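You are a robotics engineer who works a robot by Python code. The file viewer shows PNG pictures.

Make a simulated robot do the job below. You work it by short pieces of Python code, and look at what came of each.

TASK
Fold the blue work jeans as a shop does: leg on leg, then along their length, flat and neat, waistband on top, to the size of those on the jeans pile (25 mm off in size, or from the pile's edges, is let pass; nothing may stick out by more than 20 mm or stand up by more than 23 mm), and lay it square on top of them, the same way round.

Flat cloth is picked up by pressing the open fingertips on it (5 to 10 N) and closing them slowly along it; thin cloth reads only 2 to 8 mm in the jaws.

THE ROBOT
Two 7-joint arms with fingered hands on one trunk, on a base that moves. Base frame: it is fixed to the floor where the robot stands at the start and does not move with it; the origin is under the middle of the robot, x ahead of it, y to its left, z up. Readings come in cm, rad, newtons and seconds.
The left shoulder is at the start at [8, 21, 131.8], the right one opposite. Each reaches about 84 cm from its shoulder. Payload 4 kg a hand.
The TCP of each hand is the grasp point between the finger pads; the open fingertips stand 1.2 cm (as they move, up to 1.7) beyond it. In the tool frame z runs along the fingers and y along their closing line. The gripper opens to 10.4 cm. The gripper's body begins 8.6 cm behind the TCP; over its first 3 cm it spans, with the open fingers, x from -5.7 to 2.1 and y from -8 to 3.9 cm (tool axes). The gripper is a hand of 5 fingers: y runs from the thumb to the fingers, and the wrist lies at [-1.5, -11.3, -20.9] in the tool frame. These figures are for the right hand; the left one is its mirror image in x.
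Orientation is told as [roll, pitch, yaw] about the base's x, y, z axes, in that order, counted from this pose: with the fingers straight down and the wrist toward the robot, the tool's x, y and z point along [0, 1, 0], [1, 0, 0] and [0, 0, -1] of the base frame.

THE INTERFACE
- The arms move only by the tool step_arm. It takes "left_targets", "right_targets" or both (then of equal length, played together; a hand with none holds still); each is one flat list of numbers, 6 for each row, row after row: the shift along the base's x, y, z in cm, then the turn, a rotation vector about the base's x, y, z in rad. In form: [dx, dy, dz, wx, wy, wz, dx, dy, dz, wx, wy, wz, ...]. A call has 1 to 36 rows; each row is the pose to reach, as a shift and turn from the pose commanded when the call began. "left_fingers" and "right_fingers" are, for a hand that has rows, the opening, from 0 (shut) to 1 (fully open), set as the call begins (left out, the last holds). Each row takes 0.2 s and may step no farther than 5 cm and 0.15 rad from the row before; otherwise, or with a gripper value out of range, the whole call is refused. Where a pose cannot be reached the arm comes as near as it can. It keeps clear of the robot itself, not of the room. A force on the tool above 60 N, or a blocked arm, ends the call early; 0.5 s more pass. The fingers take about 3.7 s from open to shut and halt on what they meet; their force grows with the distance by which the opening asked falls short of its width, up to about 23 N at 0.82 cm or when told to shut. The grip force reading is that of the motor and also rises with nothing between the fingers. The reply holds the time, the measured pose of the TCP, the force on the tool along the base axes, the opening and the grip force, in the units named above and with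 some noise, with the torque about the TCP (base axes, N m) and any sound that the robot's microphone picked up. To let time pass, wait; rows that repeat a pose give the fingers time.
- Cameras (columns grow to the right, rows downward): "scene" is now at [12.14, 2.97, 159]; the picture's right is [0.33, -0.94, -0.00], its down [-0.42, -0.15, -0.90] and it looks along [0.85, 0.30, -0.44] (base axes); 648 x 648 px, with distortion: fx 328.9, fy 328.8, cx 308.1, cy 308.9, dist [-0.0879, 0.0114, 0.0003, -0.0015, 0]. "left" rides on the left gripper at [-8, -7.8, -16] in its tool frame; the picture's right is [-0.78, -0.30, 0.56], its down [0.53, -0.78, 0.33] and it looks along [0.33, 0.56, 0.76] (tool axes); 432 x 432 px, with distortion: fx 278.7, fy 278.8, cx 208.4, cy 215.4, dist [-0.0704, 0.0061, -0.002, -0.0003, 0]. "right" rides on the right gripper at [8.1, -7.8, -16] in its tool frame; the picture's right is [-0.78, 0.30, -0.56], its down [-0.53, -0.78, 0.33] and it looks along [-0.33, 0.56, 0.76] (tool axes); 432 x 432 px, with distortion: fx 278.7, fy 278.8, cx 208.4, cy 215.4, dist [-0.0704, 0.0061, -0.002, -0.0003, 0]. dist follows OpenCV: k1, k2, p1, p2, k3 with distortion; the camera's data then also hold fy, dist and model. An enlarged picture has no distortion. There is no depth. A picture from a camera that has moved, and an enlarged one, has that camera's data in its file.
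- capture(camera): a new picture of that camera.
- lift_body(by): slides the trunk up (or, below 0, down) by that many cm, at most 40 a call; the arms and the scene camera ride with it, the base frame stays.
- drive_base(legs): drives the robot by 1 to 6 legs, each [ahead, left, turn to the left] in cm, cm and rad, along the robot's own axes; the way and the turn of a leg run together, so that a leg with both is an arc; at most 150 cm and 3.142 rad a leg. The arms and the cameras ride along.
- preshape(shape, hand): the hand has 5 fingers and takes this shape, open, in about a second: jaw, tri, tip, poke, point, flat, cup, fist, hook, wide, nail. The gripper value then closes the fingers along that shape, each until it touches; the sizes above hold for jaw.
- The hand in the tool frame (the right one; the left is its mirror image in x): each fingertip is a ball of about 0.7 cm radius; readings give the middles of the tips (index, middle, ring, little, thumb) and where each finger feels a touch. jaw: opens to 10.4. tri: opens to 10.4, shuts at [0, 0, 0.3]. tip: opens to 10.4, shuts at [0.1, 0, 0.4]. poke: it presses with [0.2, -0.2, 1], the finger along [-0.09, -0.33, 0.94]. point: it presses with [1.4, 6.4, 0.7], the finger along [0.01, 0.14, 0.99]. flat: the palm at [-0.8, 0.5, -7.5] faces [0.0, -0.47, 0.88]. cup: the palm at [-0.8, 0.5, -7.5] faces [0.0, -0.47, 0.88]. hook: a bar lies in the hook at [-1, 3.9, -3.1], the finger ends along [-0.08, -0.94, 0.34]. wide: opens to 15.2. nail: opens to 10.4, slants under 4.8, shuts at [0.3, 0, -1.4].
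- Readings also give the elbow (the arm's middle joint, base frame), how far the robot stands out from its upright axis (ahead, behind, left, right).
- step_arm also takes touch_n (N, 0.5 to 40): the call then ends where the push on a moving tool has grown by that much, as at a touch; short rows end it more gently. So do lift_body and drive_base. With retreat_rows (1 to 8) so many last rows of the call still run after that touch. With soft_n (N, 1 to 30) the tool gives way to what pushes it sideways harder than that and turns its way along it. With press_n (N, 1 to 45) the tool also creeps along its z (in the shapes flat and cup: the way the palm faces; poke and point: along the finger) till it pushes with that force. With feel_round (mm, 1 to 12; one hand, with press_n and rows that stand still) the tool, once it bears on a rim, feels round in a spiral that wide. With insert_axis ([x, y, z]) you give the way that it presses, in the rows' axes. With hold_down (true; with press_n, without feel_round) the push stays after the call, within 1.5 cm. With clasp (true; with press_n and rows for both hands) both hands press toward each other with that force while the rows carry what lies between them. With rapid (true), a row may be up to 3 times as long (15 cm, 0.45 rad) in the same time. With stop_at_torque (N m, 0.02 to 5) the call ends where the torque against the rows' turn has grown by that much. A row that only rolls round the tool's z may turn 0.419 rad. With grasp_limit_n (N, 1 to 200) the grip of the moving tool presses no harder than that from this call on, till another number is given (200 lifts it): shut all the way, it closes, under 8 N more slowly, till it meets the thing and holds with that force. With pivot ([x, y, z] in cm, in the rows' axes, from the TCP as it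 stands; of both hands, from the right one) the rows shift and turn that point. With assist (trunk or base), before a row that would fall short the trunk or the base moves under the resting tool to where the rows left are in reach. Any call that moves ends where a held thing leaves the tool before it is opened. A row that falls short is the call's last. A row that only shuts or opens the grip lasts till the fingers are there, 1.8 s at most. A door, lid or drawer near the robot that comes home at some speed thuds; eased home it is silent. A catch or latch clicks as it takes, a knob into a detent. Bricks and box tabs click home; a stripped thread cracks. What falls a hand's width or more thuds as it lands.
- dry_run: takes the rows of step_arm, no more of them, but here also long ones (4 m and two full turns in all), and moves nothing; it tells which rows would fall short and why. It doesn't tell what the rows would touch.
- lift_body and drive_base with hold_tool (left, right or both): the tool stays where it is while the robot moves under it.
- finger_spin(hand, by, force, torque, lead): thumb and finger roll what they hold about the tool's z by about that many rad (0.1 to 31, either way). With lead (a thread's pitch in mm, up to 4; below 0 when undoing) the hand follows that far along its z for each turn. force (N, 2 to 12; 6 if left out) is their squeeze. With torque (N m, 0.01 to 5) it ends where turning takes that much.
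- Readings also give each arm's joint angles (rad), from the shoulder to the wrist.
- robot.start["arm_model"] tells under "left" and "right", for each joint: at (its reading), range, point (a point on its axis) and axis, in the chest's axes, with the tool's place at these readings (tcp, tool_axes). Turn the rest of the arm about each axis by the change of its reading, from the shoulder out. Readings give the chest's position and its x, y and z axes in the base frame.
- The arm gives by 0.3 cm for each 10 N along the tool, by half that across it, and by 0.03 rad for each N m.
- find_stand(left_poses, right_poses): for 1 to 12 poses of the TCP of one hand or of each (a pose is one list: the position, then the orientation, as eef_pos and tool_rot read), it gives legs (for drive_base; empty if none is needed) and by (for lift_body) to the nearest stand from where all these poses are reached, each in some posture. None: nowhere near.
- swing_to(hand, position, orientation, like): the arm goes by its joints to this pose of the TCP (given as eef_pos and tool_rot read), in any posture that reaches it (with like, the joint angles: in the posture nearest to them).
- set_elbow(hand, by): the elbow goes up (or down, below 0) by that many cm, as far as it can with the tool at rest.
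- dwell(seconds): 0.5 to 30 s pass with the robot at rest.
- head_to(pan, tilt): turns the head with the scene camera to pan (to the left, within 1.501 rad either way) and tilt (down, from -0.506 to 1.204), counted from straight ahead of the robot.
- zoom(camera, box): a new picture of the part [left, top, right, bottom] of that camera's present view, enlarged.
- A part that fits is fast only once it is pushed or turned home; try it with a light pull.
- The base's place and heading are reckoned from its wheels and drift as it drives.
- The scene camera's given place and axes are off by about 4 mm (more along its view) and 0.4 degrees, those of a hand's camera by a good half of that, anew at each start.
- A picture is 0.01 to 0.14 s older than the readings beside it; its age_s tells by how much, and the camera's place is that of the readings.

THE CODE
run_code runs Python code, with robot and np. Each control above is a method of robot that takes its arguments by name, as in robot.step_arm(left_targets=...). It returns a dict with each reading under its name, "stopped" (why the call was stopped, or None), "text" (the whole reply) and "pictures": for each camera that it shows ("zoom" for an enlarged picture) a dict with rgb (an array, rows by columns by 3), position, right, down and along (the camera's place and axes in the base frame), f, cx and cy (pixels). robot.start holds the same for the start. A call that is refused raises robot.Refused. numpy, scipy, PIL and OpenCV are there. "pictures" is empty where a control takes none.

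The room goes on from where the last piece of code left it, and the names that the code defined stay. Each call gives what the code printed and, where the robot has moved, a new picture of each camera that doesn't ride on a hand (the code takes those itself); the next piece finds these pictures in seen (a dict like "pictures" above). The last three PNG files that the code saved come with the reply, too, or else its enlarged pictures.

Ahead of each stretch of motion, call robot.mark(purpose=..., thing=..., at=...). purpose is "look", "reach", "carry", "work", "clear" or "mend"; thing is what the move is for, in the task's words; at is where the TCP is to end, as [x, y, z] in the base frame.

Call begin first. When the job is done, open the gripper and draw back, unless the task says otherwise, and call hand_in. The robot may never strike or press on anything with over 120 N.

Request:
begin()

```text
The code runs in /workdir/runs/start0.
clock: 0.0
left_eef_pos: [48.94, 18.27, 108.81]
left_tool_rot: [0.002, 0.002, -0.002]
left_ft_force: [0.0, 0.0, 0.0]
left_moment: [0.0, 0.0, 0.0]
left_opening: 10.37
left_grasp_force: 0.0
left_shape: jaw
left_fingertips: [[-0.6, 5.79, 0.29], [1.14, 5.89, 0.4], [2.84, 5.95, -0.04], [4.33, 5.72, -1.9], [-0.02, -5.93, 0.21]]
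left_joint angles: [-0.82, 0.782, 0.995, 1.986, -0.49, -1.714, -0.499]
left_elbow: [20.7, 5.0, 109.7]
right_eef_pos: [47.56, -21.49, 112.62]
right_tool_rot: [0.003, 0.0, -0.002]
right_ft_force: [0.0, 0.0, 0.0]
right_moment: [0.0, 0.0, 0.0]
right_opening: 10.37
right_grasp_force: 0.0
right_shape: jaw
right_fingertips: [[0.62, 5.75, 0.31], [-1.07, 5.92, 0.43], [-2.75, 6.0, 0.0], [-4.25, 5.61, -2.01], [-0.04, -5.93, 0.28]]
right_joint angles: [0.927, 1.028, -1.091, 2.039, 0.735, -1.719, 0.672]
right_elbow: [21.7, -42.2, 115.5]
trunk travel left (down, up): [-69.3, 14.7]
robot x, y, heading: [-0.05, 0.11, -0.003]
stands out: [57.0, 27.0, 30.0, 50.0]
chest position: [0.32, -0.11, 131.8]
chest axes: [[1.0, 0.0, -0.0024], [0.0, 1.0, 0.0008], [0.0024, -0.0008, 1.0]]
head pan, tilt: [0.34, 0.456]
at 0 s; pictures: scene
```

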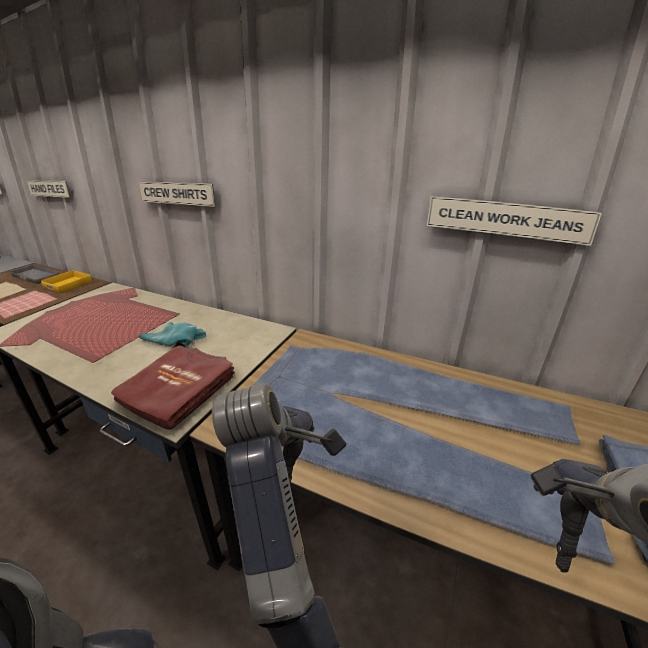

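```python
import numpy as np, cv2, json
from PIL import Image
print(robot.start.keys())
for k,v in robot.start['pictures']['scene'].items():
    if k!='rgb': print(k,v)
print(robot.start['arm_model'])
P0=robot.start['pictures']['scene']
robot.mark(purpose="look",thing="blue work jeans and jeans pile",at=[47.56,-21.49,112.62])
r=robot.head_to(pan=-0.2,tilt=0.75)
print(r['text'])
```

```text
dict_keys(['stopped', 'text', 'clock', 'left_eef_pos', 'left_tool_rot', 'left_ft_force', 'left_moment', 'left_opening', 'left_grasp_force', 'left_shape', 'left_fingertips', 'left_joint angles', 'left_elbow', 'right_eef_pos', 'right_tool_rot', 'right_ft_force', 'right_moment', 'right_opening', 'right_grasp_force', 'right_shape', 'right_fingertips', 'right_joint angles', 'right_elbow', 'trunk travel left (down, up)', 'robot x, y, heading', 'stands out', 'chest position', 'chest axes', 'head pan, tilt', 'pictures', 'arm_model'])
position [ 12.14   2.97 159.  ]
right [ 0.3338 -0.9427 -0.0016]
down [-0.4176 -0.1463 -0.8968]
along [ 0.8451  0.3    -0.4424]
f 328.9
cx 308.1
cy 308.9
fy 328.8
dist [-0.0879  0.0114  0.0003 -0.0015  0.    ]
model radial
age_s 0.105
{'left': {'at': [-0.81978, 0.78121, 0.99536, 1.98671, -0.49009, -1.71391, -0.49934], 'range': [[-1.8675, 1.8675], [-1.15192, 2.16421], [-2.56563, 2.56563], [0.03491, 2.56563], [-2.86234, 2.86234], [-2.00713, 2.00713], [-3.00197, 3.00197]], 'point': [[7.67, 21.12, 7.01], [7.68, 21.11, 0.01], [12.02, 16.47, -6.37], [20.39, 5.07, -22.02], [24.63, 10.33, -14.9], [37.0, 19.99, -1.88], [41.23, 19.99, -7.45]], 'axis': [[-0.0024, 0.0008, 1.0], [-0.731, -0.6824, -0.0012], [-0.4821, 0.5153, 0.7085], [0.0073, -0.8063, 0.5914], [-0.6065, -0.4738, -0.6385], [0.3807, -0.8781, 0.2899], [-0.6043, 0.0011, 0.7968]], 'slides': [False, False, False, False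, False, False, False], 'tcp': [48.41, 18.47, -22.76], 'tool_axes': [[0.001, 1.0, -0.0007], [1.0, -0.0009, 0.0031], [0.0031, -0.0007, -1.0]]}, 'right': {'at': [0.92747, 1.02852, -1.09101, 2.03854, 0.73496, -1.7188, 0.67282], 'range': [[-1.8675, 1.8675], [-1.15192, 2.16421], [-2.56563, 2.56563], [0.03491, 2.56563], [-2.86234, 2.86234], [-2.00713, 2.00713], [-3.00197, 3.00197]], 'point': [[7.67, -20.88, 7.05], [7.68, -20.89, 0.05], [12.32, -27.06, -4.58], [21.43, -42.14, -16.18], [24.81, -35.33, -9.99], [35.58, -22.8, 1.97], [39.82, -22.8, -3.6]], 'axis': [[0.0024, -0.0008, -1.0], [-0.8001, -0.5999, -0.0014], [0.515, -0.6857, -0.5143], [-0.0965, -0.6425, 0.7601], [0.528, 0.6144, 0.5863], [0.4943, -0.7837, 0.3761], [0.6052, -0.0004, -0.7961]], 'slides': [False, False, False, False, False, False, False], 'tcp': [47.02, -21.3, -18.9], 'tool_axes': [[0.0023, 1.0, 0.0013], [1.0, -0.0023, 0.0043], [0.0043, 0.0013, -1.0]]}}
clock: 1.4
left_eef_pos: [48.93, 18.24, 108.77]
left_tool_rot: [0.002, 0.004, -0.002]
left_ft_force: [0.6, 0.3, -0.1]
left_moment: [-0.07, 0.09, -0.01]
left_opening: 10.37
left_grasp_force: 0.1
left_shape: jaw
left_fingertips: [[-0.6, 5.79, 0.29], [1.14, 5.89, 0.4], [2.84, 5.95, -0.04], [4.33, 5.72, -1.9], [-0.02, -5.93, 0.21]]
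left_joint angles: [-0.822, 0.78, 0.995, 1.986, -0.49, -1.714, -0.497]
left_elbow: [20.6, 5.0, 109.7]
right_eef_pos: [47.56, -21.52, 112.65]
right_tool_rot: [0.003, 0.002, -0.002]
right_ft_force: [-0.1, 0.1, 0.2]
right_moment: [-0.02, 0.02, -0.03]
right_opening: 10.37
right_grasp_force: 0.0
right_shape: jaw
right_fingertips: [[0.62, 5.75, 0.31], [-1.07, 5.92, 0.43], [-2.75, 6.0, 0.0], [-4.25, 5.61, -2.01], [-0.04, -5.93, 0.28]]
right_joint angles: [0.929, 1.03, -1.089, 2.039, 0.738, -1.719, 0.672]
right_elbow: [21.7, -42.3, 115.5]
trunk travel left (down, up): [-69.3, 14.7]
robot x, y, heading: [-0.05, 0.11, -0.003]
stands out: [57.0, 27.0, 30.0, 50.0]
chest position: [0.31, -0.11, 131.8]
chest axes: [[1.0, 0.0, -0.0024], [0.0, 1.0, 0.0009], [0.0024, -0.0009, 1.0]]
head pan, tilt: [-0.201, 0.749]
at 1 s; pictures: scene
```

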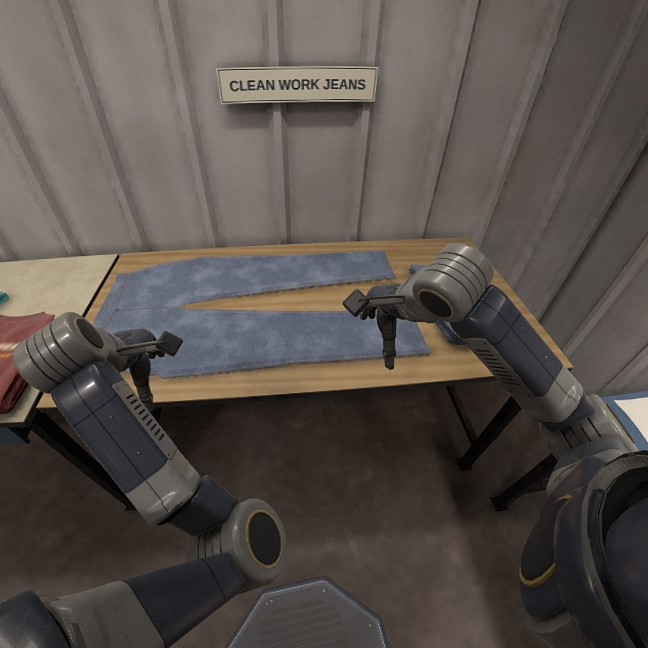

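```python
import os,pickle
def sv(p,name,scale=1):
    im=Image.fromarray(np.asarray(p['rgb']).astype(np.uint8))
    if scale!=1: im=im.resize((int(im.width*scale),int(im.height*scale)),Image.LANCZOS)
    im.save(name)
def meta(p): return {k:v for k,v in p.items() if k!='rgb'}
S1=robot.capture(camera='scene')['pictures']['scene']
L1=robot.capture(camera='left')['pictures']['left']
R1=robot.capture(camera='right')['pictures']['right']
print(meta(S1),meta(L1),meta(R1),sep='\n')
sv(L1,'l.png',2);sv(R1,'r.png',2)
Z=robot.zoom(camera='scene',box=[60,180,340,460])['pictures']['zoom'];print(meta(Z),Z['rgb'].shape);sv(Z,'z.png')
```

```text
{'position': array([ 11.59,  -1.8 , 156.39]), 'right': array([-1.99e-01, -9.80e-01, -4.00e-04]), 'down': array([-0.6693,  0.1361, -0.7304]), 'along': array([ 0.7159, -0.1451, -0.683 ]), 'f': 328.9, 'cx': 308.1, 'cy': 308.9, 'fy': 328.8, 'dist': array([-0.0879,  0.0114,  0.0003, -0.0015,  0.    ]), 'model': 'radial', 'age_s': 0.094}
{'position': array([ 41.13,  10.23, 124.8 ]), 'right': array([-0.2981, -0.7744, -0.558 ]), 'down': array([-0.7775,  0.5362, -0.3286]), 'along': array([ 0.5537,  0.3359, -0.7619]), 'f': 278.7, 'cx': 208.4, 'cy': 215.4, 'fy': 278.8, 'dist': array([-0.0704,  0.0061, -0.002 , -0.0003,  0.    ]), 'model': 'radial', 'age_s': 0.114}
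{'position': array([ 39.71, -13.59, 128.64]), 'right': array([ 0.2955, -0.7793,  0.5527]), 'down': array([-0.7783, -0.5318, -0.3337]), 'along': array([ 0.5538, -0.3316, -0.7637]), 'f': 278.7, 'cx': 208.4, 'cy': 215.4, 'fy': 278.8, 'dist': array([-0.0704,  0.0061, -0.002 , -0.0003,  0.    ]), 'model': 'radial', 'age_s': 0.103}
{'position': array([ 11.59,  -1.8 , 156.39]), 'right': array([-1.99e-01, -9.80e-01, -4.00e-04]), 'down': array([-0.6693,  0.1361, -0.7304]), 'along': array([ 0.7159, -0.1451, -0.683 ]), 'f': 711.9, 'cx': 575.7, 'cy': 297.7, 'age_s': 0.094} (648, 648, 3)
at 1 s; pictures: l.png, r.png, z.png
```

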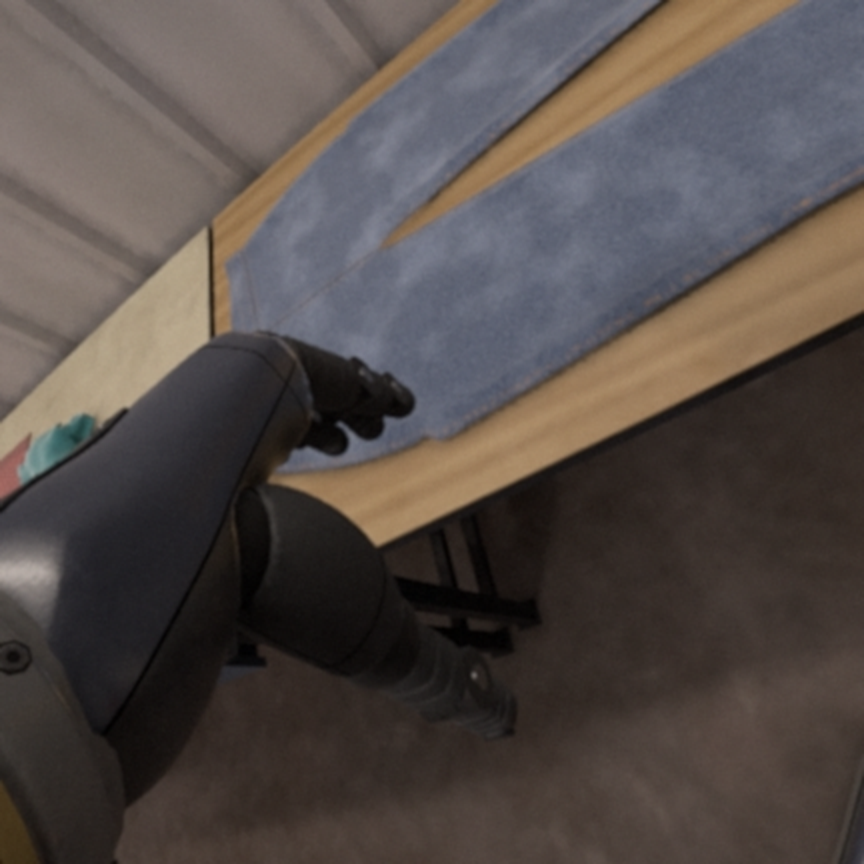

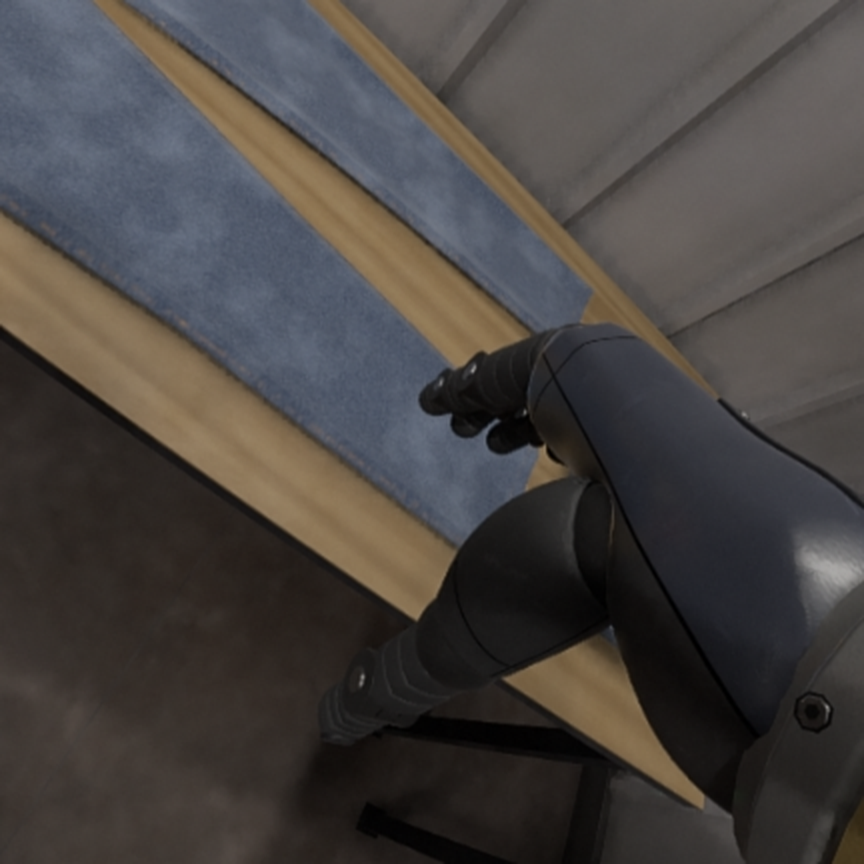

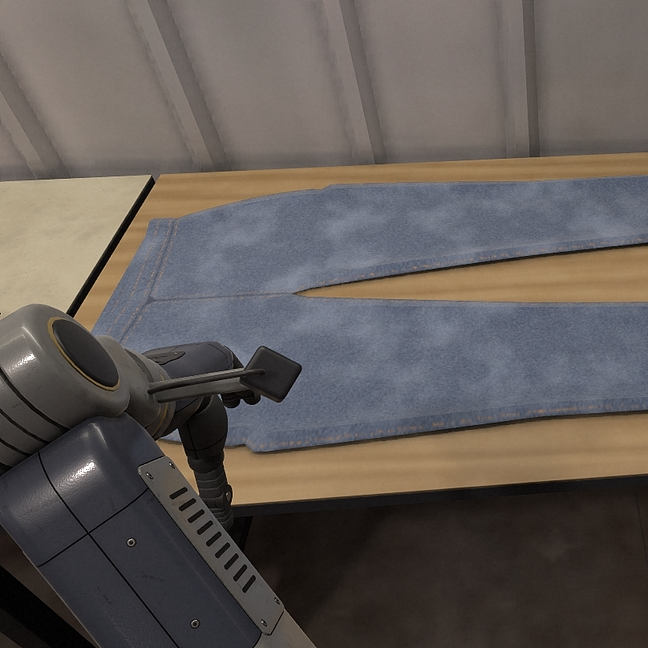

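```python
def ray(p,u,v):
    fx=p['f'];fy=p.get('fy',fx)
    K=np.array([[fx,0,p['cx']],[0,fy,p['cy']],[0,0,1.]])
    d=np.array(p.get('dist',np.zeros(5)),float)
    xy=cv2.undistortPointsIter(np.array([[[u,v]]],float),K,d,None,None,(3,50,1e-9))[0,0]
    r=xy[0]*np.array(p['right'])+xy[1]*np.array(p['down'])+np.array(p['along'])
    return np.array(p['position'],float),r/np.linalg.norm(r)
def onz(p,u,v,z):
    o,d=ray(p,u,v);return o+d*(z-o[2])/d[2]
def tri(obs):
    A=np.zeros((3,3));b=np.zeros(3);rs=[ray(*o) for o in obs]
    for o,d in rs:
        M=np.eye(3)-np.outer(d,d);A+=M;b+=M@o
    X=np.linalg.solve(A,b)
    return X.round(2),[round(float(np.linalg.norm(np.cross(X-o,d))),2) for o,d in rs]
def proj(p,X):
    X=np.asarray(X,float);q=X-np.array(p['position'])
    z=q@np.array(p['along']);x=q@np.array(p['right'])/z;y=q@np.array(p['down'])/z
    k1,k2,p1,p2,k3=p.get('dist',np.zeros(5))
    r2=x*x+y*y;s=1+k1*r2+k2*r2*r2+k3*r2**3
    xd=x*s+2*p1*x*y+p2*(r2+2*x*x);yd=y*s+p1*(r2+2*y*y)+2*p2*x*y
    u=p['f']*xd+p['cx'];v=p.get('fy',p['f'])*yd+p['cy']
    bad=(z<=0)|(r2>3.5)
    return np.where(bad,-1e4,u),np.where(bad,-1e4,v)
def ortho(p,z,x0,x1,y0,y1,s=8,grid=10,name=None):
    # top view: up = +x, left = +y
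    xs=x1-(np.arange(int((x1-x0)*s))+.5)/s; ys=y1-(np.arange(int((y1-y0)*s))+.5)/s
    X,Y=np.meshgrid(xs,ys,indexing='ij')
    u,v=proj(p,np.stack([X,Y,np.full_like(X,z)],-1))
    im=cv2.remap(np.asarray(p['rgb']).astype(np.uint8),u.astype(np.float32),v.astype(np.float32),cv2.INTER_CUBIC)
    im=np.ascontiguousarray(im)
    if grid: im=drawgrid(im,x0,x1,y0,y1,s,grid)
    if name: Image.fromarray(im).save(name)
    return im
def drawgrid(im,x0,x1,y0,y1,s,grid):
    ov=im.copy()
    for x in np.arange(np.ceil(x0/grid)*grid,x1+.01,grid):
        r=int(round((x1-x)*s));cv2.line(ov,(0,r),(im.shape[1],r),(255,255,0),1)
    for y in np.arange(np.ceil(y0/grid)*grid,y1+.01,grid):
        c=int(round((y1-y)*s));cv2.line(ov,(c,0),(c,im.shape[0]),(255,255,0),1)
    im=cv2.addWeighted(ov,.3,im,.7,0)
    for x in np.arange(np.ceil(x0/grid)*grid,x1+.01,grid):
        r=int(round((x1-x)*s));cv2.putText(im,'%g'%x,(2,r-2),0,.4,(255,255,255),1)
    for y in np.arange(np.ceil(y0/grid)*grid,y1+.01,grid):
        c=int(round((y1-y)*s));cv2.putText(im,'%g'%y,(c+2,12),0,.4,(255,255,255),1)
    return im
print('crotch',tri([(Z,294,293),(L1,383/2,247/2)]))
print('waist far',tri([(Z,150,219),(L1,227/2,264/2)]))
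print('notch near',tri([(Z,253,452),(L1,440/2,439/2)]))
print('hem far',tri([(S1,386,251),(R1,592/2,292/2),(P0,570,406)]))
print('tbl corner near right',tri([(S1,573,367),(R1,703/2,807/2)]))
print('tbl corner far left',tri([(Z,160,174),(L1,213/2,225/2)]))
ZP=robot.zoom(camera='scene',box=[370,210,590,430])['pictures']['zoom'];sv(ZP,'z.png')
Image.fromarray(P0['rgb'][380:648,480:648].astype(np.uint8)).resize((168*4,268*4),Image.LANCZOS).save('p0.png')
```

```text
crotch (array([102.72,  25.63,  78.96]), [0.18, 0.18])
waist far (array([128.56,  53.22,  78.82]), [0.2, 0.2])
notch near (array([68.87, 26.61, 83.47]), [0.07, 0.07])
hem far (array([120.57, -57.01,  80.03]), [0.58, 0.62, 0.04])
tbl corner near right (array([ 50.26, -90.75,  80.81]), [0.19, 0.19])
tbl corner far left (array([143.89,  55.08,  78.65]), [0.55, 0.55])
at 1 s; pictures: z.png, p0.png
```

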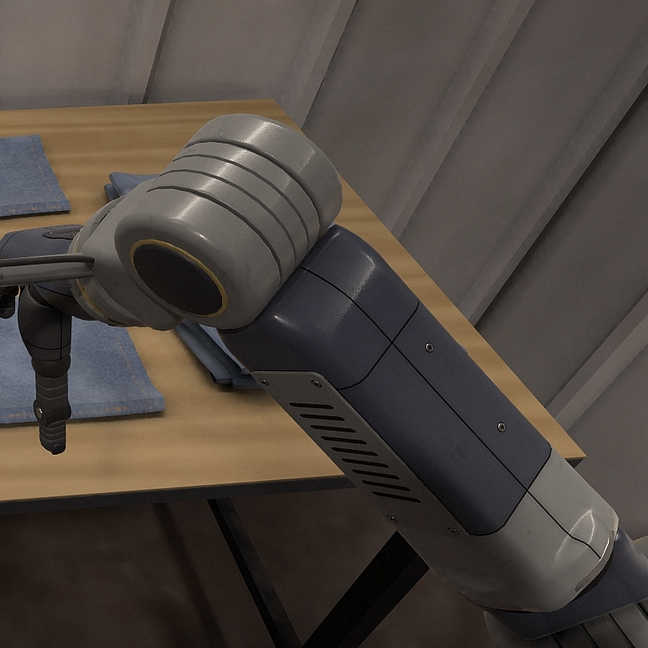

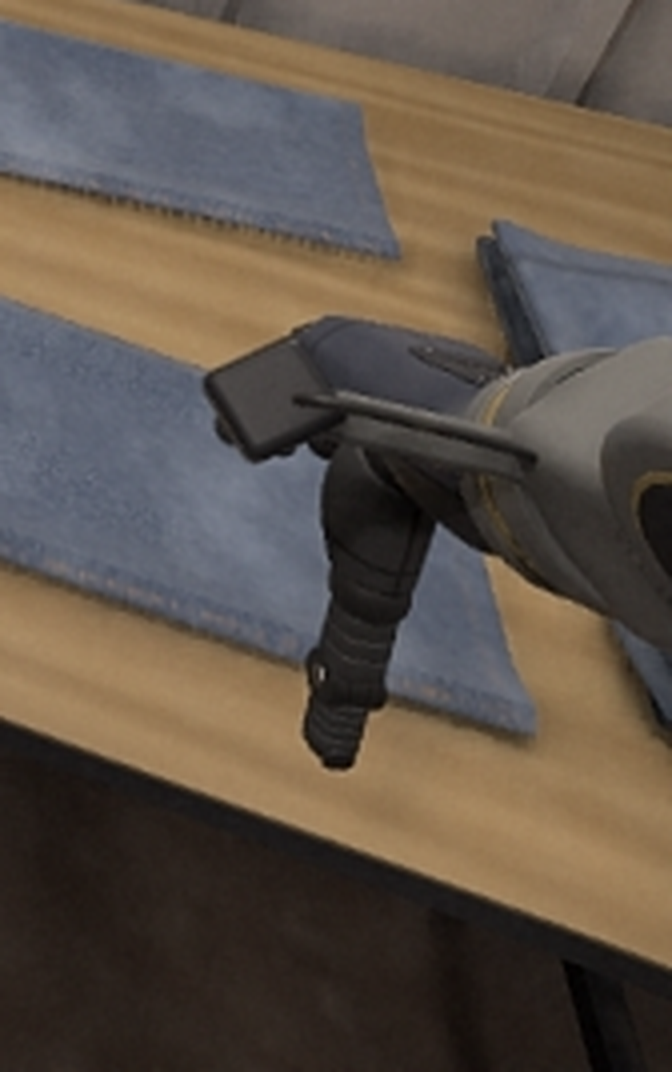

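```python
ortho(S1,80,40,150,-110,70,s=7,name='o.png');
ortho(P0,80,40,150,-110,70,s=7,name='o2.png');
ortho(L1,80,40,150,-110,70,s=7,name='o3.png');
```

```text
at 1 s; pictures: o.png, o2.png, o3.png
```

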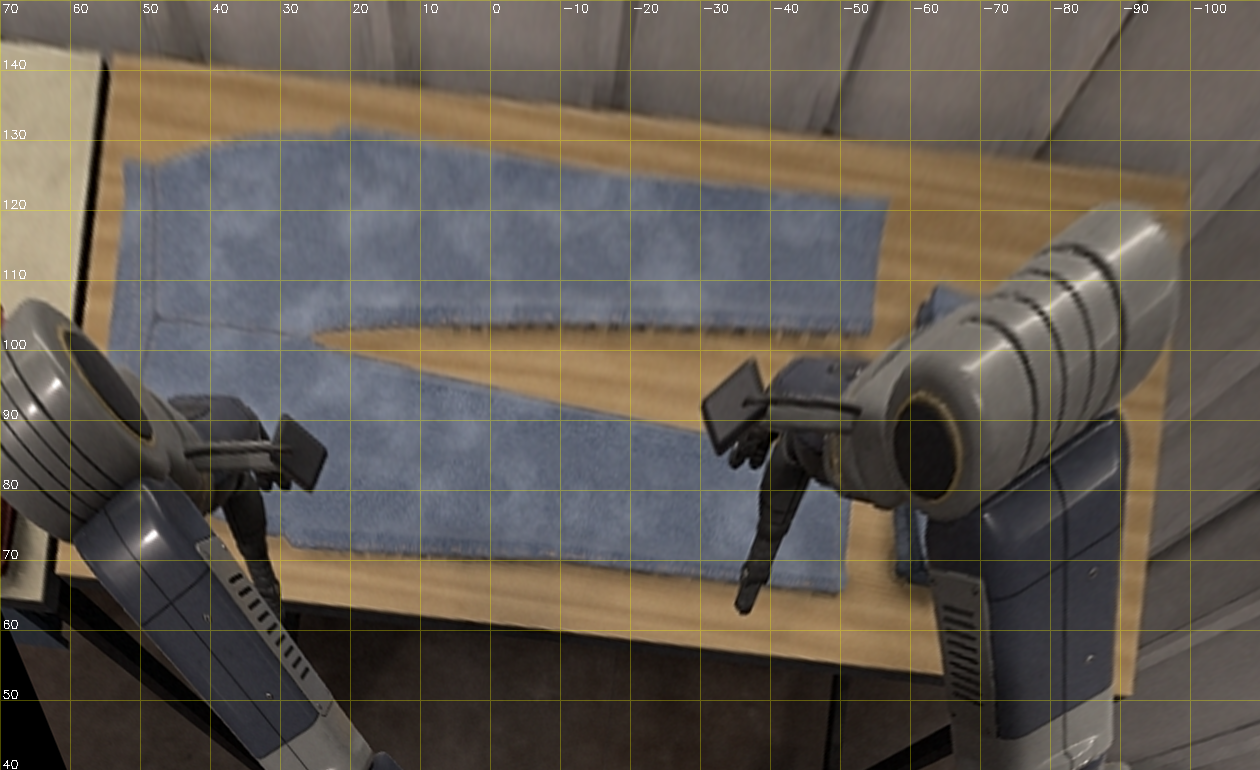

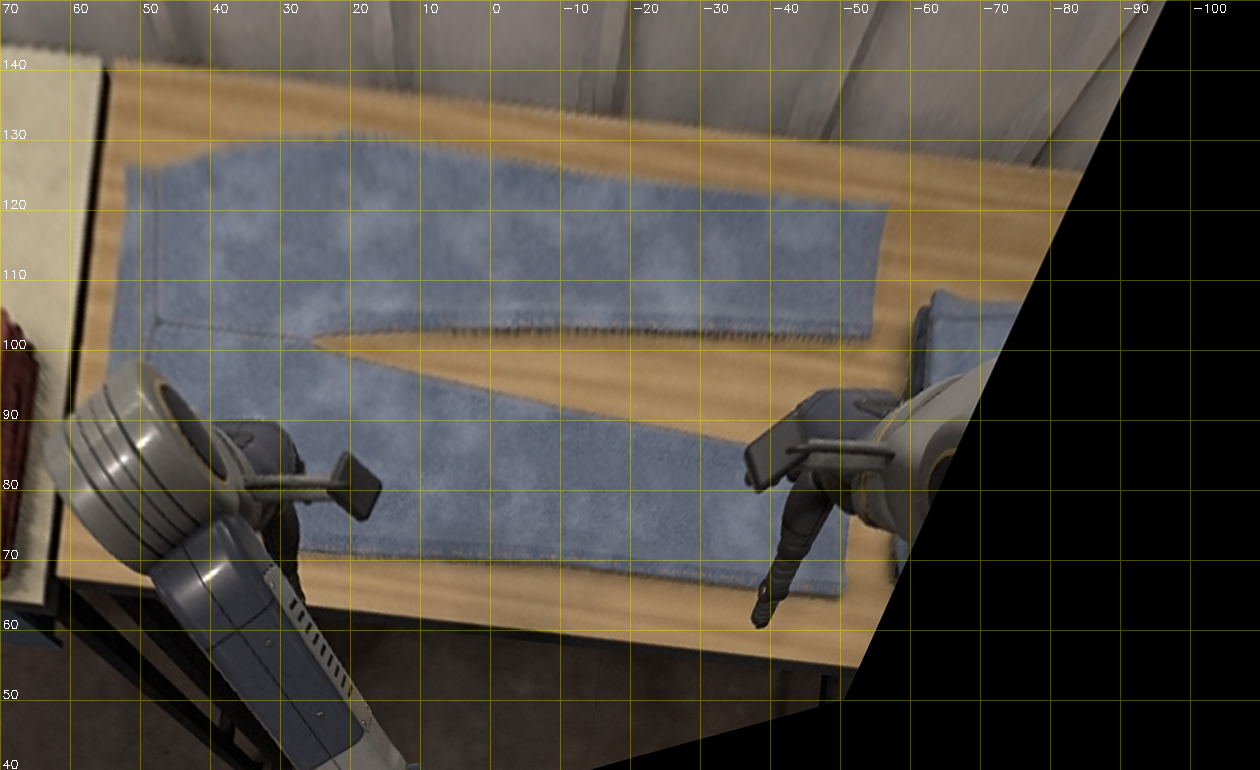

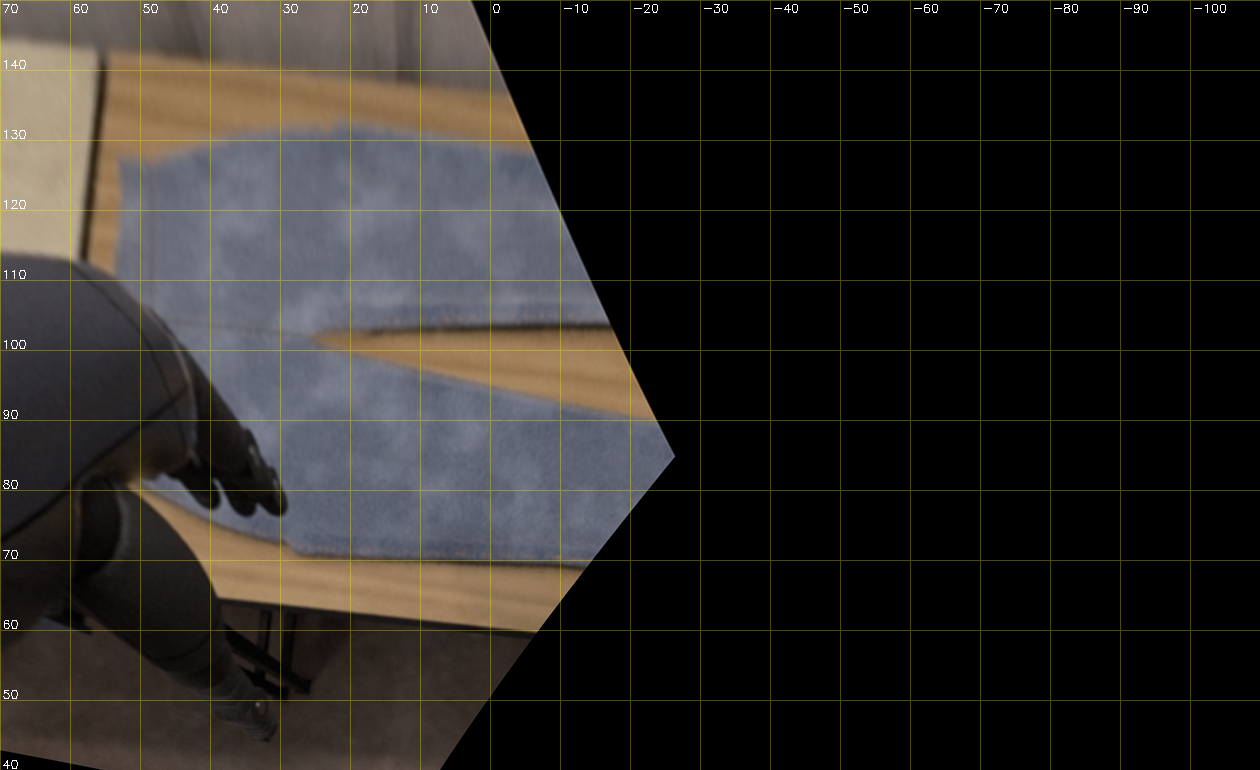

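```python
for z in (20,30,40): print('base',z,[onz(S1,u,v,z).round(1) for u,v in [(325,578),(265,592),(376,612),(232,645)]])
print('feet',[onz(S1,u,v,0).round(1) for u,v in [(464,468),(500,507),(132,510)]],[onz(P0,u,v,0).round(1) for u,v in [(216,566),(236,568)]])
A=-0.110
def T2B(u,v,z=0,a=None):
    a=A if a is None else a
    return np.array([u*np.cos(a)-v*np.sin(a),u*np.sin(a)+v*np.cos(a),z])
def B2T(p,a=None):
    a=A if a is None else a
    return np.array([p[0]*np.cos(a)+p[1]*np.sin(a),-p[0]*np.sin(a)+p[1]*np.cos(a),p[2] if len(p)>2 else 0])
print('feet T',[B2T(onz(S1,u,v,0)).round(1) for u,v in [(464,468),(500,507),(132,510)]])
for U in (110,118,122,126,130,135):
  for pitch in (0,-0.4):
    lp=list(T2B(U,48,81))+[0,pitch,A]; rp=list(T2B(U,-30,81))+[0,pitch,A]
    try:
        r=robot.find_stand(left_poses=[lp],right_poses=[rp]); print(U,pitch,r['text'])
    except Exception as e: print(U,pitch,e)
Za=robot.zoom(camera='scene',box=[90,240,230,380])['pictures']['zoom'];sv(Za,'za.png')
Zb=robot.zoom(camera='scene',box=[360,240,480,360])['pictures']['zoom'];sv(Zb,'zb.png')
Zc=robot.zoom(camera='scene',box=[180,400,428,648])['pictures']['zoom'];sv(Zc,'zc.png')
```

```text
base 20 [array([ 24.2, -10.2,  20. ]), array([24.3,  9.9, 20. ]), array([ 11.6, -24. ,  20. ]), array([12.5, 21.5, 20. ])]
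base 30 [array([23.3, -9.6, 30. ]), array([23.3,  9.1, 30. ]), array([ 11.6, -22.4,  30. ]), array([12.4, 19.8, 30. ])]
base 40 [array([22.4, -9. , 40. ]), array([22.4,  8.2, 40. ]), array([ 11.6, -20.8,  40. ]), array([12.4, 18.1, 40. ])]
feet [array([ 53.1, -85.4,   0. ]), array([ 33.3, -92.7,   0. ]), array([65. , 65.6,  0. ])] [array([65.5, 64.3,  0. ]), array([67.9, 55.8,  0. ])]
feet T [array([ 62.1, -79. ,   0. ]), array([ 43.3, -88.4,   0. ]), array([57.4, 72.3,  0. ])]
110 0 legs: [[52.5, 0.0, 0.0]]
by: -20.0
110 -0.4 legs: [[45.0, 7.5, 0.0]]
by: -20.0
118 0 legs: [[60.0, 0.0, 0.0]]
by: -20.0
118 -0.4 legs: [[52.5, 7.5, 0.0]]
by: -20.0
122 0 legs: [[60.0, 7.5, 0.0]]
by: -30.0
122 -0.4 legs: [[60.0, 0.0, 0.0]]
by: -20.0
126 0 legs: [[60.0, 0.0, 0.0]]
by: -30.0
126 -0.4 legs: [[60.0, 0.0, 0.0]]
by: -30.0
130 0 legs: [[60.0, 0.0, 0.0], [0.0, 0.0, -0.262]]
by: -30.0
130 -0.4 legs: [[60.0, 0.0, 0.0]]
by: -30.0
135 0 legs: None
by: None
135 -0.4 legs: [[60.0, 0.0, 0.0]]
by: -30.0
at 1 s; pictures: scene, za.png, zb.png, zc.png
```

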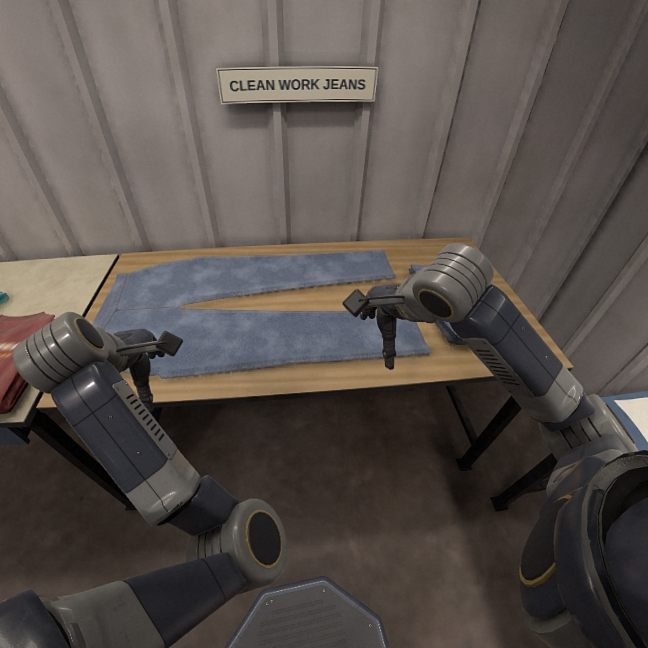

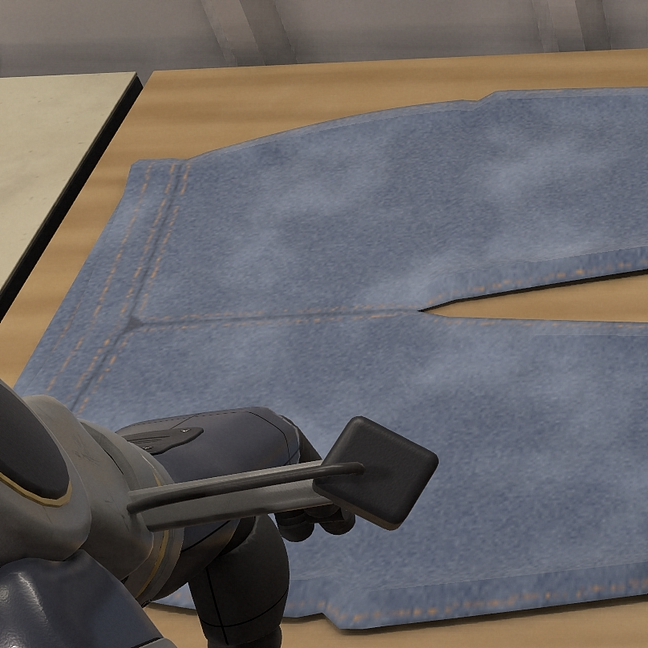

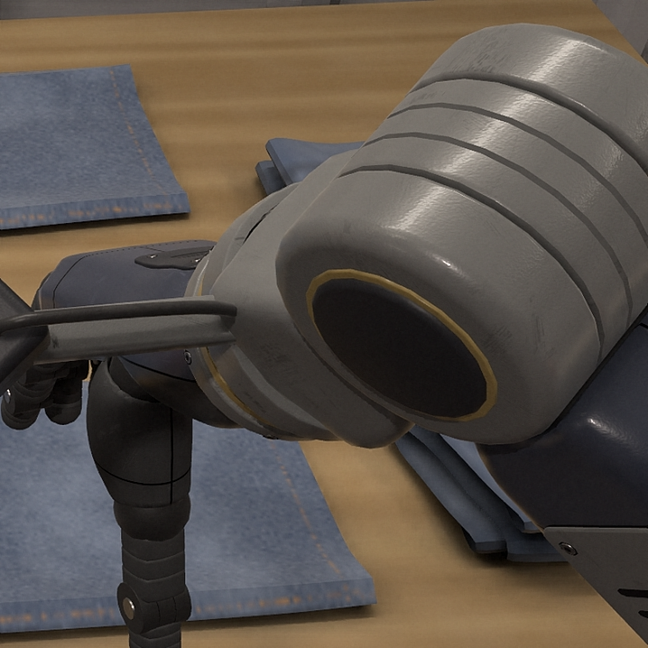

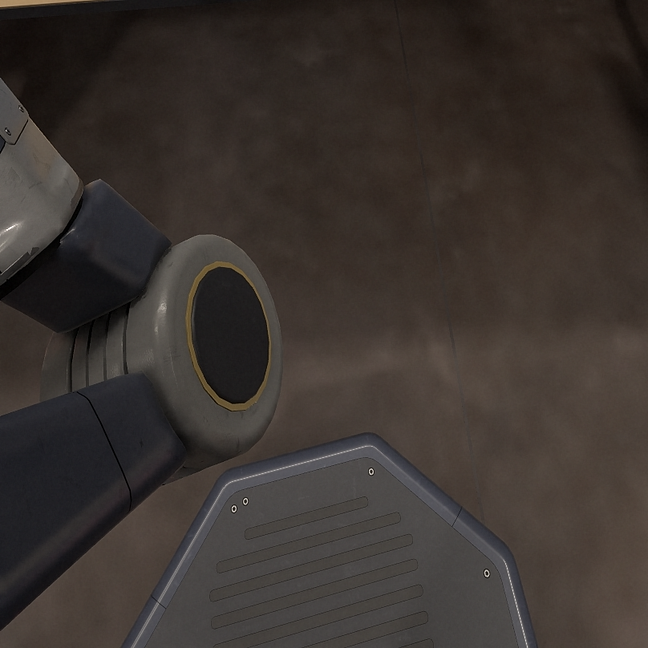

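```python
from scipy.spatial.transform import Rotation as Rot, Slerp
R0=np.array([[0,1,0],[1,0,0],[0,0,-1.]]).T
def E(rpy): return Rot.from_euler('xyz',rpy)
ST={}
def upd(r):
    for k,v in r.items():
        if k not in('pictures','text'): ST[k]=v
    return r
def state(): 
    return upd(robot.capture(camera='scene'))
def pose(h): return np.array(ST[h+'_eef_pos'],float),E(ST[h+'_tool_rot'])
def brief(r):
    print('t',r.get('clock'),'stopped:',r.get('stopped'))
    for h in('left','right'):
        print(' ',h,'T',B2T(r[h+'_eef_pos']).round(2),'rot',r[h+'_tool_rot'],'F',r[h+'_ft_force'],'open',r[h+'_opening'],'grip',r[h+'_grasp_force'],'elb',B2T(r[h+'_elbow']).round(0))
    known=('clock','left_','right_','trunk','robot x','stands','chest','head')
    for l in r['text'].split('\n'):
        if not l.startswith(known) or 'touch' in l: print('  |',l)
from scipy.interpolate import CubicSpline,PchipInterpolator
def dense(p0,r0,wps,N=400):
    # wps: list of (pos, Rotation); smooth curve through them, uniform in waypoint index
    P=np.array([p0]+[np.array(w[0],float) for w in wps]);W=np.array([np.zeros(3)]+[(w[1]*r0.inv()).as_rotvec() for w in wps])
    t=np.arange(len(P));s=np.linspace(0,len(P)-1,N)
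    if len(P)==2: 
        return P[0]+np.outer(s,P[1]-P[0])-p0,np.outer(s,W[1])
    return PchipInterpolator(t,P)(s)-p0,PchipInterpolator(t,W)(s)
def mkrows(left=None,right=None,step=4.0,rstep=0.11,ease=True,n=None):
    D={}
    for h,w in(('left',left),('right',right)):
        if w is not None: D[h]=dense(*pose(h),w)
    ds=np.max([np.maximum(np.linalg.norm(np.diff(p,axis=0),axis=1)/step,np.linalg.norm(np.diff(w,axis=0),axis=1)/rstep) for p,w in D.values()],axis=0)+1e-9
    cum=np.r_[0,np.cumsum(ds)];L=cum[-1]
    if n is None: n=max(1,int(np.ceil(L))+(2 if ease and L>2 else 0))
    wt=np.ones(n)
    if ease and n>=5: wt[[0,-1]]=.4;wt[[1,-2]]=.8
    tt=np.cumsum(wt)/wt.sum()*L
    out={}
    for h,(p,w) in D.items():
        out[h+'_targets']=np.stack([np.interp(tt,cum,c) for c in np.c_[p,w].T],1)
    return out
def flat(rows): return {k:[float(x) for x in np.round(v,4).ravel()] for k,v in rows.items()}
def dry(left=None,right=None,**kw):
    rows=mkrows(left,right,**kw);r=robot.dry_run(**flat(rows));print(len(list(rows.values())[0]),'rows:',r['text']);return r
def go(left=None,right=None,step=4.0,rstep=0.11,ease=True,n=None,hold=0,quiet=False,**kw):
    rows=mkrows(left,right,step,rstep,ease,n)
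    if hold: rows={k:np.vstack([v]+[v[-1:]]*hold) for k,v in rows.items()}
    r=upd(robot.step_arm(**flat(rows),**kw))
    if not quiet: brief(r)
    return r
upd(r0:=robot.start);
state();print(ST['left_eef_pos'])
lw=[([42,48,102],E([0,0,0]))];rw=[([40,-50,100],E([0,0,0]))]
dry(lw,rw)
```

```text
[48.94, 18.27, 108.81]
11 rows: every row is in reach
left fingertips at the last pose, as now bent (base frame): [[47.7, 47.5, 101.8], [47.8, 49.2, 101.7], [47.9, 50.9, 102.1], [47.6, 52.4, 104.0], [36.0, 48.1, 101.8]]
right fingertips at the last pose, as now bent (base frame): [[45.7, -49.3, 99.8], [45.8, -51.0, 99.7], [45.8, -52.7, 100.1], [45.6, -54.2, 102.0], [34.0, -49.9, 99.9]]
at 1 s; pictures: scene
```

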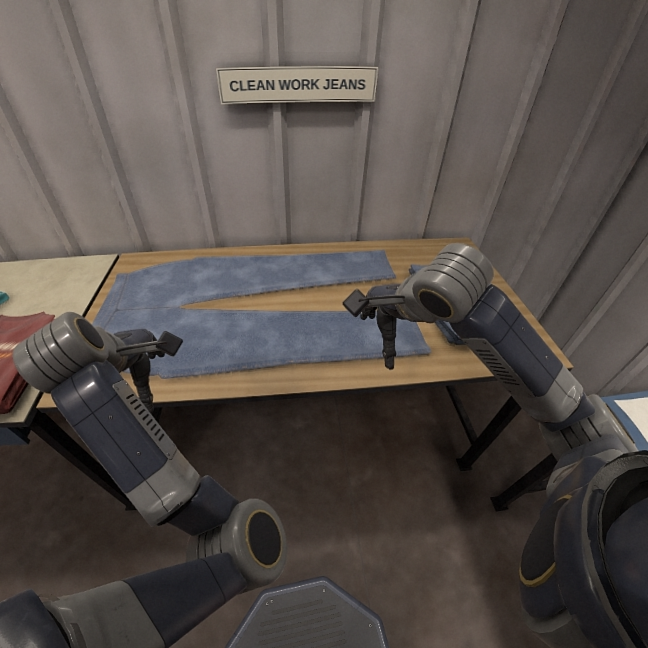

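```python
robot.mark(purpose="reach",thing="far leg of the blue work jeans",at=[40,-50,100])
r=go(lw,rw)
print(r['text'])
S2=robot.capture(camera='scene')['pictures']['scene']
ZP=robot.zoom(camera='scene',box=[395,235,555,395])['pictures']['zoom'];sv(ZP,'zp.png')
R2=robot.capture(camera='right')['pictures']['right'];sv(R2,'r.png',2)
L2=robot.capture(camera='left')['pictures']['left'];sv(L2,'l.png',2)
```

```text
t 4.7 stopped: None
  left T [ 36.35  52.45 101.99] rot [0.002, 0.002, -0.002] F [1.5, -2.0, -0.9] open 10.37 grip 0.0 elb [ 27.  25. 111.]
  right T [ 45.11 -45.18 100.15] rot [-0.002, 0.002, -0.002] F [0.1, 1.1, -0.2] open 10.37 grip 0.0 elb [  9. -38. 108.]
  | left joints allow a turn about the tool's z of: [0.349, -4.014]
  | right joints allow a turn about the tool's z of: [1.92, -2.618]
clock: 4.7
left_eef_pos: [41.89, 48.14, 101.99]
left_tool_rot: [0.002, 0.002, -0.002]
left_ft_force: [1.5, -2.0, -0.9]
left_moment: [0.29, 0.07, 0.28]
left_opening: 10.37
left_grasp_force: 0.0
left_shape: jaw
left_fingertips: [[-0.6, 5.79, 0.29], [1.14, 5.89, 0.4], [2.84, 5.95, -0.04], [4.33, 5.72, -1.9], [-0.02, -5.93, 0.21]]
left_joint angles: [0.147, 0.813, 1.138, 1.665, -0.124, -1.817, -1.269]
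left_elbow: [29.3, 22.3, 110.6]
right_eef_pos: [39.88, -49.86, 100.15]
right_tool_rot: [-0.002, 0.002, -0.002]
right_ft_force: [0.1, 1.1, -0.2]
right_moment: [-0.04, -0.05, -0.17]
right_opening: 10.37
right_grasp_force: 0.0
right_shape: jaw
right_fingertips: [[0.62, 5.75, 0.31], [-1.07, 5.92, 0.43], [-2.75, 6.0, 0.0], [-4.25, 5.61, -2.01], [-0.04, -5.93, 0.28]]
right_joint angles: [1.658, 0.667, -0.97, 1.641, 0.908, -1.419, -0.496]
right_elbow: [4.8, -38.5, 107.6]
left joints allow a turn about the tool's z of: [0.349, -4.014]
right joints allow a turn about the tool's z of: [1.92, -2.618]
trunk travel left (down, up): [-69.3, 14.7]
robot x, y, heading: [-0.05, 0.11, -0.003]
stands out: [50.0, 27.0, 54.0, 56.0]
chest position: [0.25, -0.04, 131.82]
chest axes: [[1.0, 0.0, -0.0019], [0.0, 1.0, 0.0003], [0.0019, -0.0003, 1.0]]
head pan, tilt: [-0.201, 0.749]
at 5 s; pictures: scene, zp.png, r.png, l.png
```

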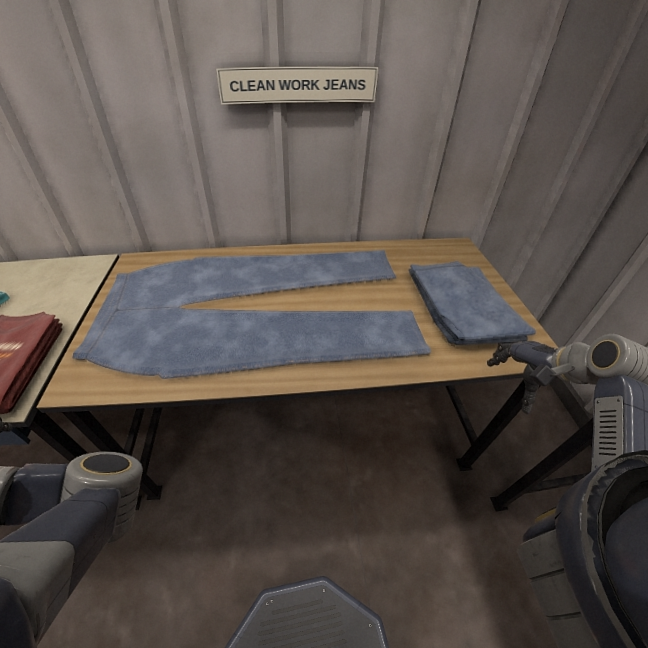

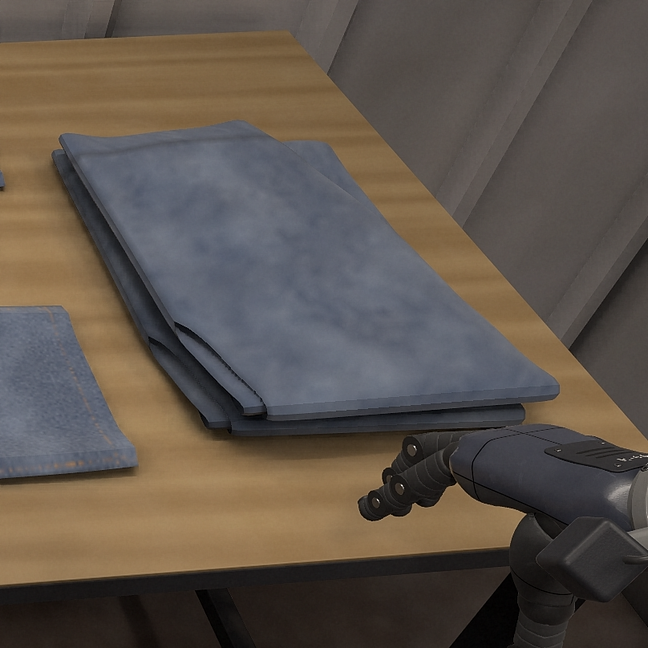

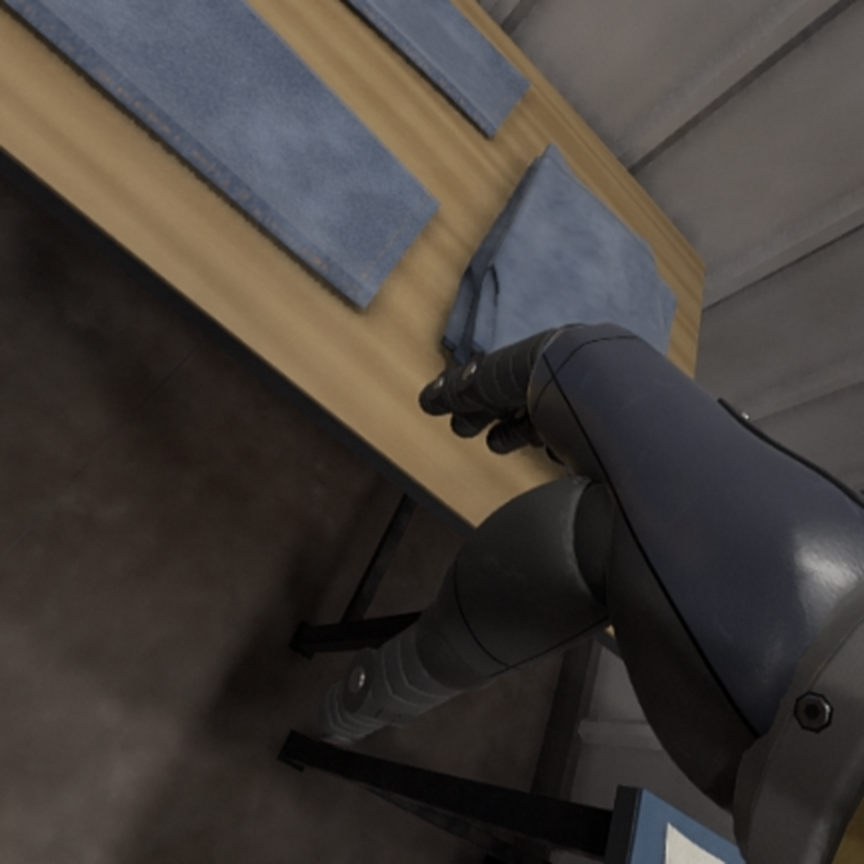

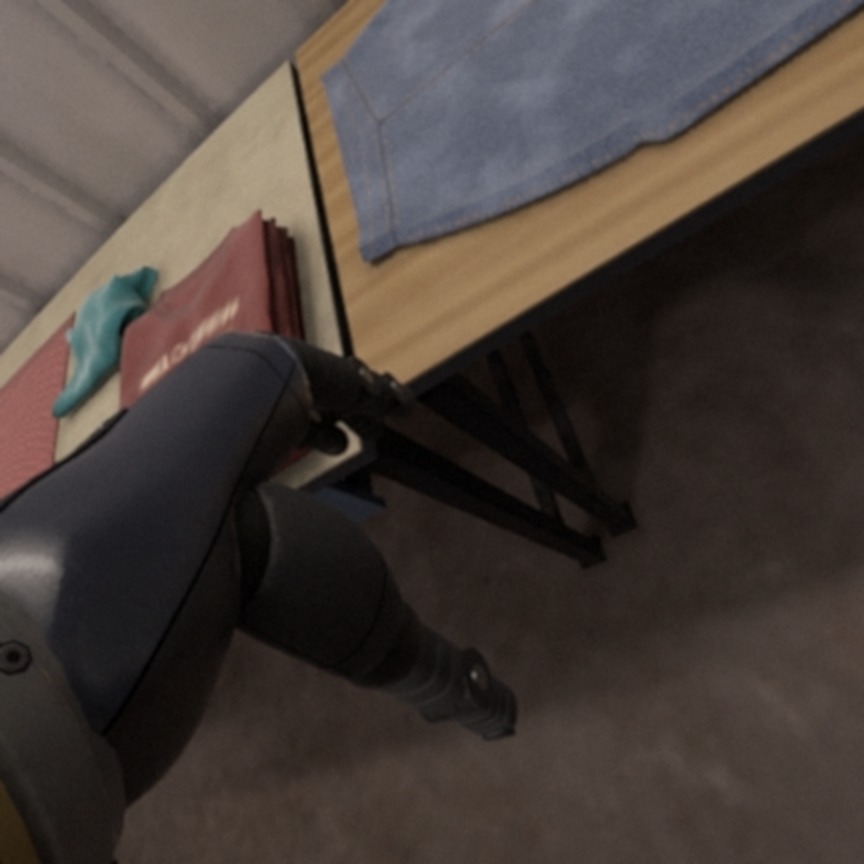

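```python
def orthoT(p,z,u0,u1,v0,v1,s=8,grid=10,name=None,mask=False):
    us=u1-(np.arange(int((u1-u0)*s))+.5)/s; vs=v1-(np.arange(int((v1-v0)*s))+.5)/s
    U,V=np.meshgrid(us,vs,indexing='ij')
    X=U*np.cos(A)-V*np.sin(A);Y=U*np.sin(A)+V*np.cos(A)
    a,b=proj(p,np.stack([X,Y,np.full_like(X,z)],-1))
    im=np.ascontiguousarray(cv2.remap(np.asarray(p['rgb']).astype(np.uint8),a.astype(np.float32),b.astype(np.float32),cv2.INTER_CUBIC))
    if mask:
        H,W=p['rgb'].shape[:2];return im,(a>2)&(a<W-3)&(b>2)&(b<H-3),np.minimum(np.minimum(a,W-a),np.minimum(b,H-b))
    if grid: im=drawgrid(im,u0,u1,v0,v1,s,grid)
    if name: Image.fromarray(im).save(name)
    return im
def mosaic(z,u0,u1,v0,v1,s=8,grid=10,name=None,cam='scene',tile=130,pics=None,gain=1.25):
    if pics is None:
        p=robot.capture(camera=cam)['pictures'][cam];H,W=p['rgb'].shape[:2]
        U,V=np.meshgrid(np.linspace(u0,u1,40),np.linspace(v0,v1,40))
        a,b=proj(p,np.stack([U*np.cos(A)-V*np.sin(A),U*np.sin(A)+V*np.cos(A),np.full_like(U,z)],-1))
        ok=(a>0)&(a<W)&(b>0)&(b<H);a=a[ok];b=b[ok];pics=[p]
        st=int(tile*.8)
        for x in range(int(a.min())-8,int(a.max())+1,st):
            for y in range(int(b.min())-8,int(b.max())+1,st):
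                xx=int(np.clip(x,0,W-tile));yy=int(np.clip(y,0,H-tile))
                if ((a>xx)&(a<xx+tile)&(b>yy)&(b<yy+tile)).any():
                    pics.append(robot.zoom(camera=cam,box=[xx,yy,xx+tile,yy+tile])['pictures']['zoom'])
    out,_,_=orthoT(pics[0],z,u0,u1,v0,v1,s,mask=True);best=np.zeros(out.shape[:2])
    for q in pics[1:]:
        im,m,d=orthoT(q,z,u0,u1,v0,v1,s,mask=True);m=m&(d>best);out[m]=im[m];best[m]=d[m]
    out=np.clip(out*gain,0,255).astype(np.uint8)
    if grid: out=drawgrid(out,u0,u1,v0,v1,s,grid)
    if name: Image.fromarray(out).save(name)
    return pics
def triT(obs):
    X,e=tri(obs);return B2T(X).round(2),e
print('pile far-left top',triT([(ZP,61,135),(R2,551/2,144/2)]))
print('pile far-right low',triT([(ZP,327,143),(R2,678/2,301/2)]))
print('near hem outer',triT([(ZP,137,465),(R2,364/2,308/2)]))
print('near hem inner',triT([(ZP,64,307),(R2,440/2,205/2)]))
print('table far right',triT([(ZP,289,31),(R2,706/2,264/2)]))
M2=mosaic(80,55,140,-90,72,s=9,name='m.png')
mosaic(84,65,125,-90,-40,s=16,grid=5,name='mp.png',pics=M2);
```

```text
pile far-left top (array([106.33, -46.89,  86.37]), [0.26, 0.26])
pile far-right low (array([102.13, -71.84,  86.9 ]), [0.22, 0.22])
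near hem outer (array([ 67.69, -41.01,  83.44]), [0.06, 0.06])
near hem inner (array([ 85.28, -40.99,  83.37]), [0.22, 0.22])
table far right (array([129.25, -82.28,  82.64]), [0.34, 0.34])
at 5 s; pictures: m.png, mp.png
```

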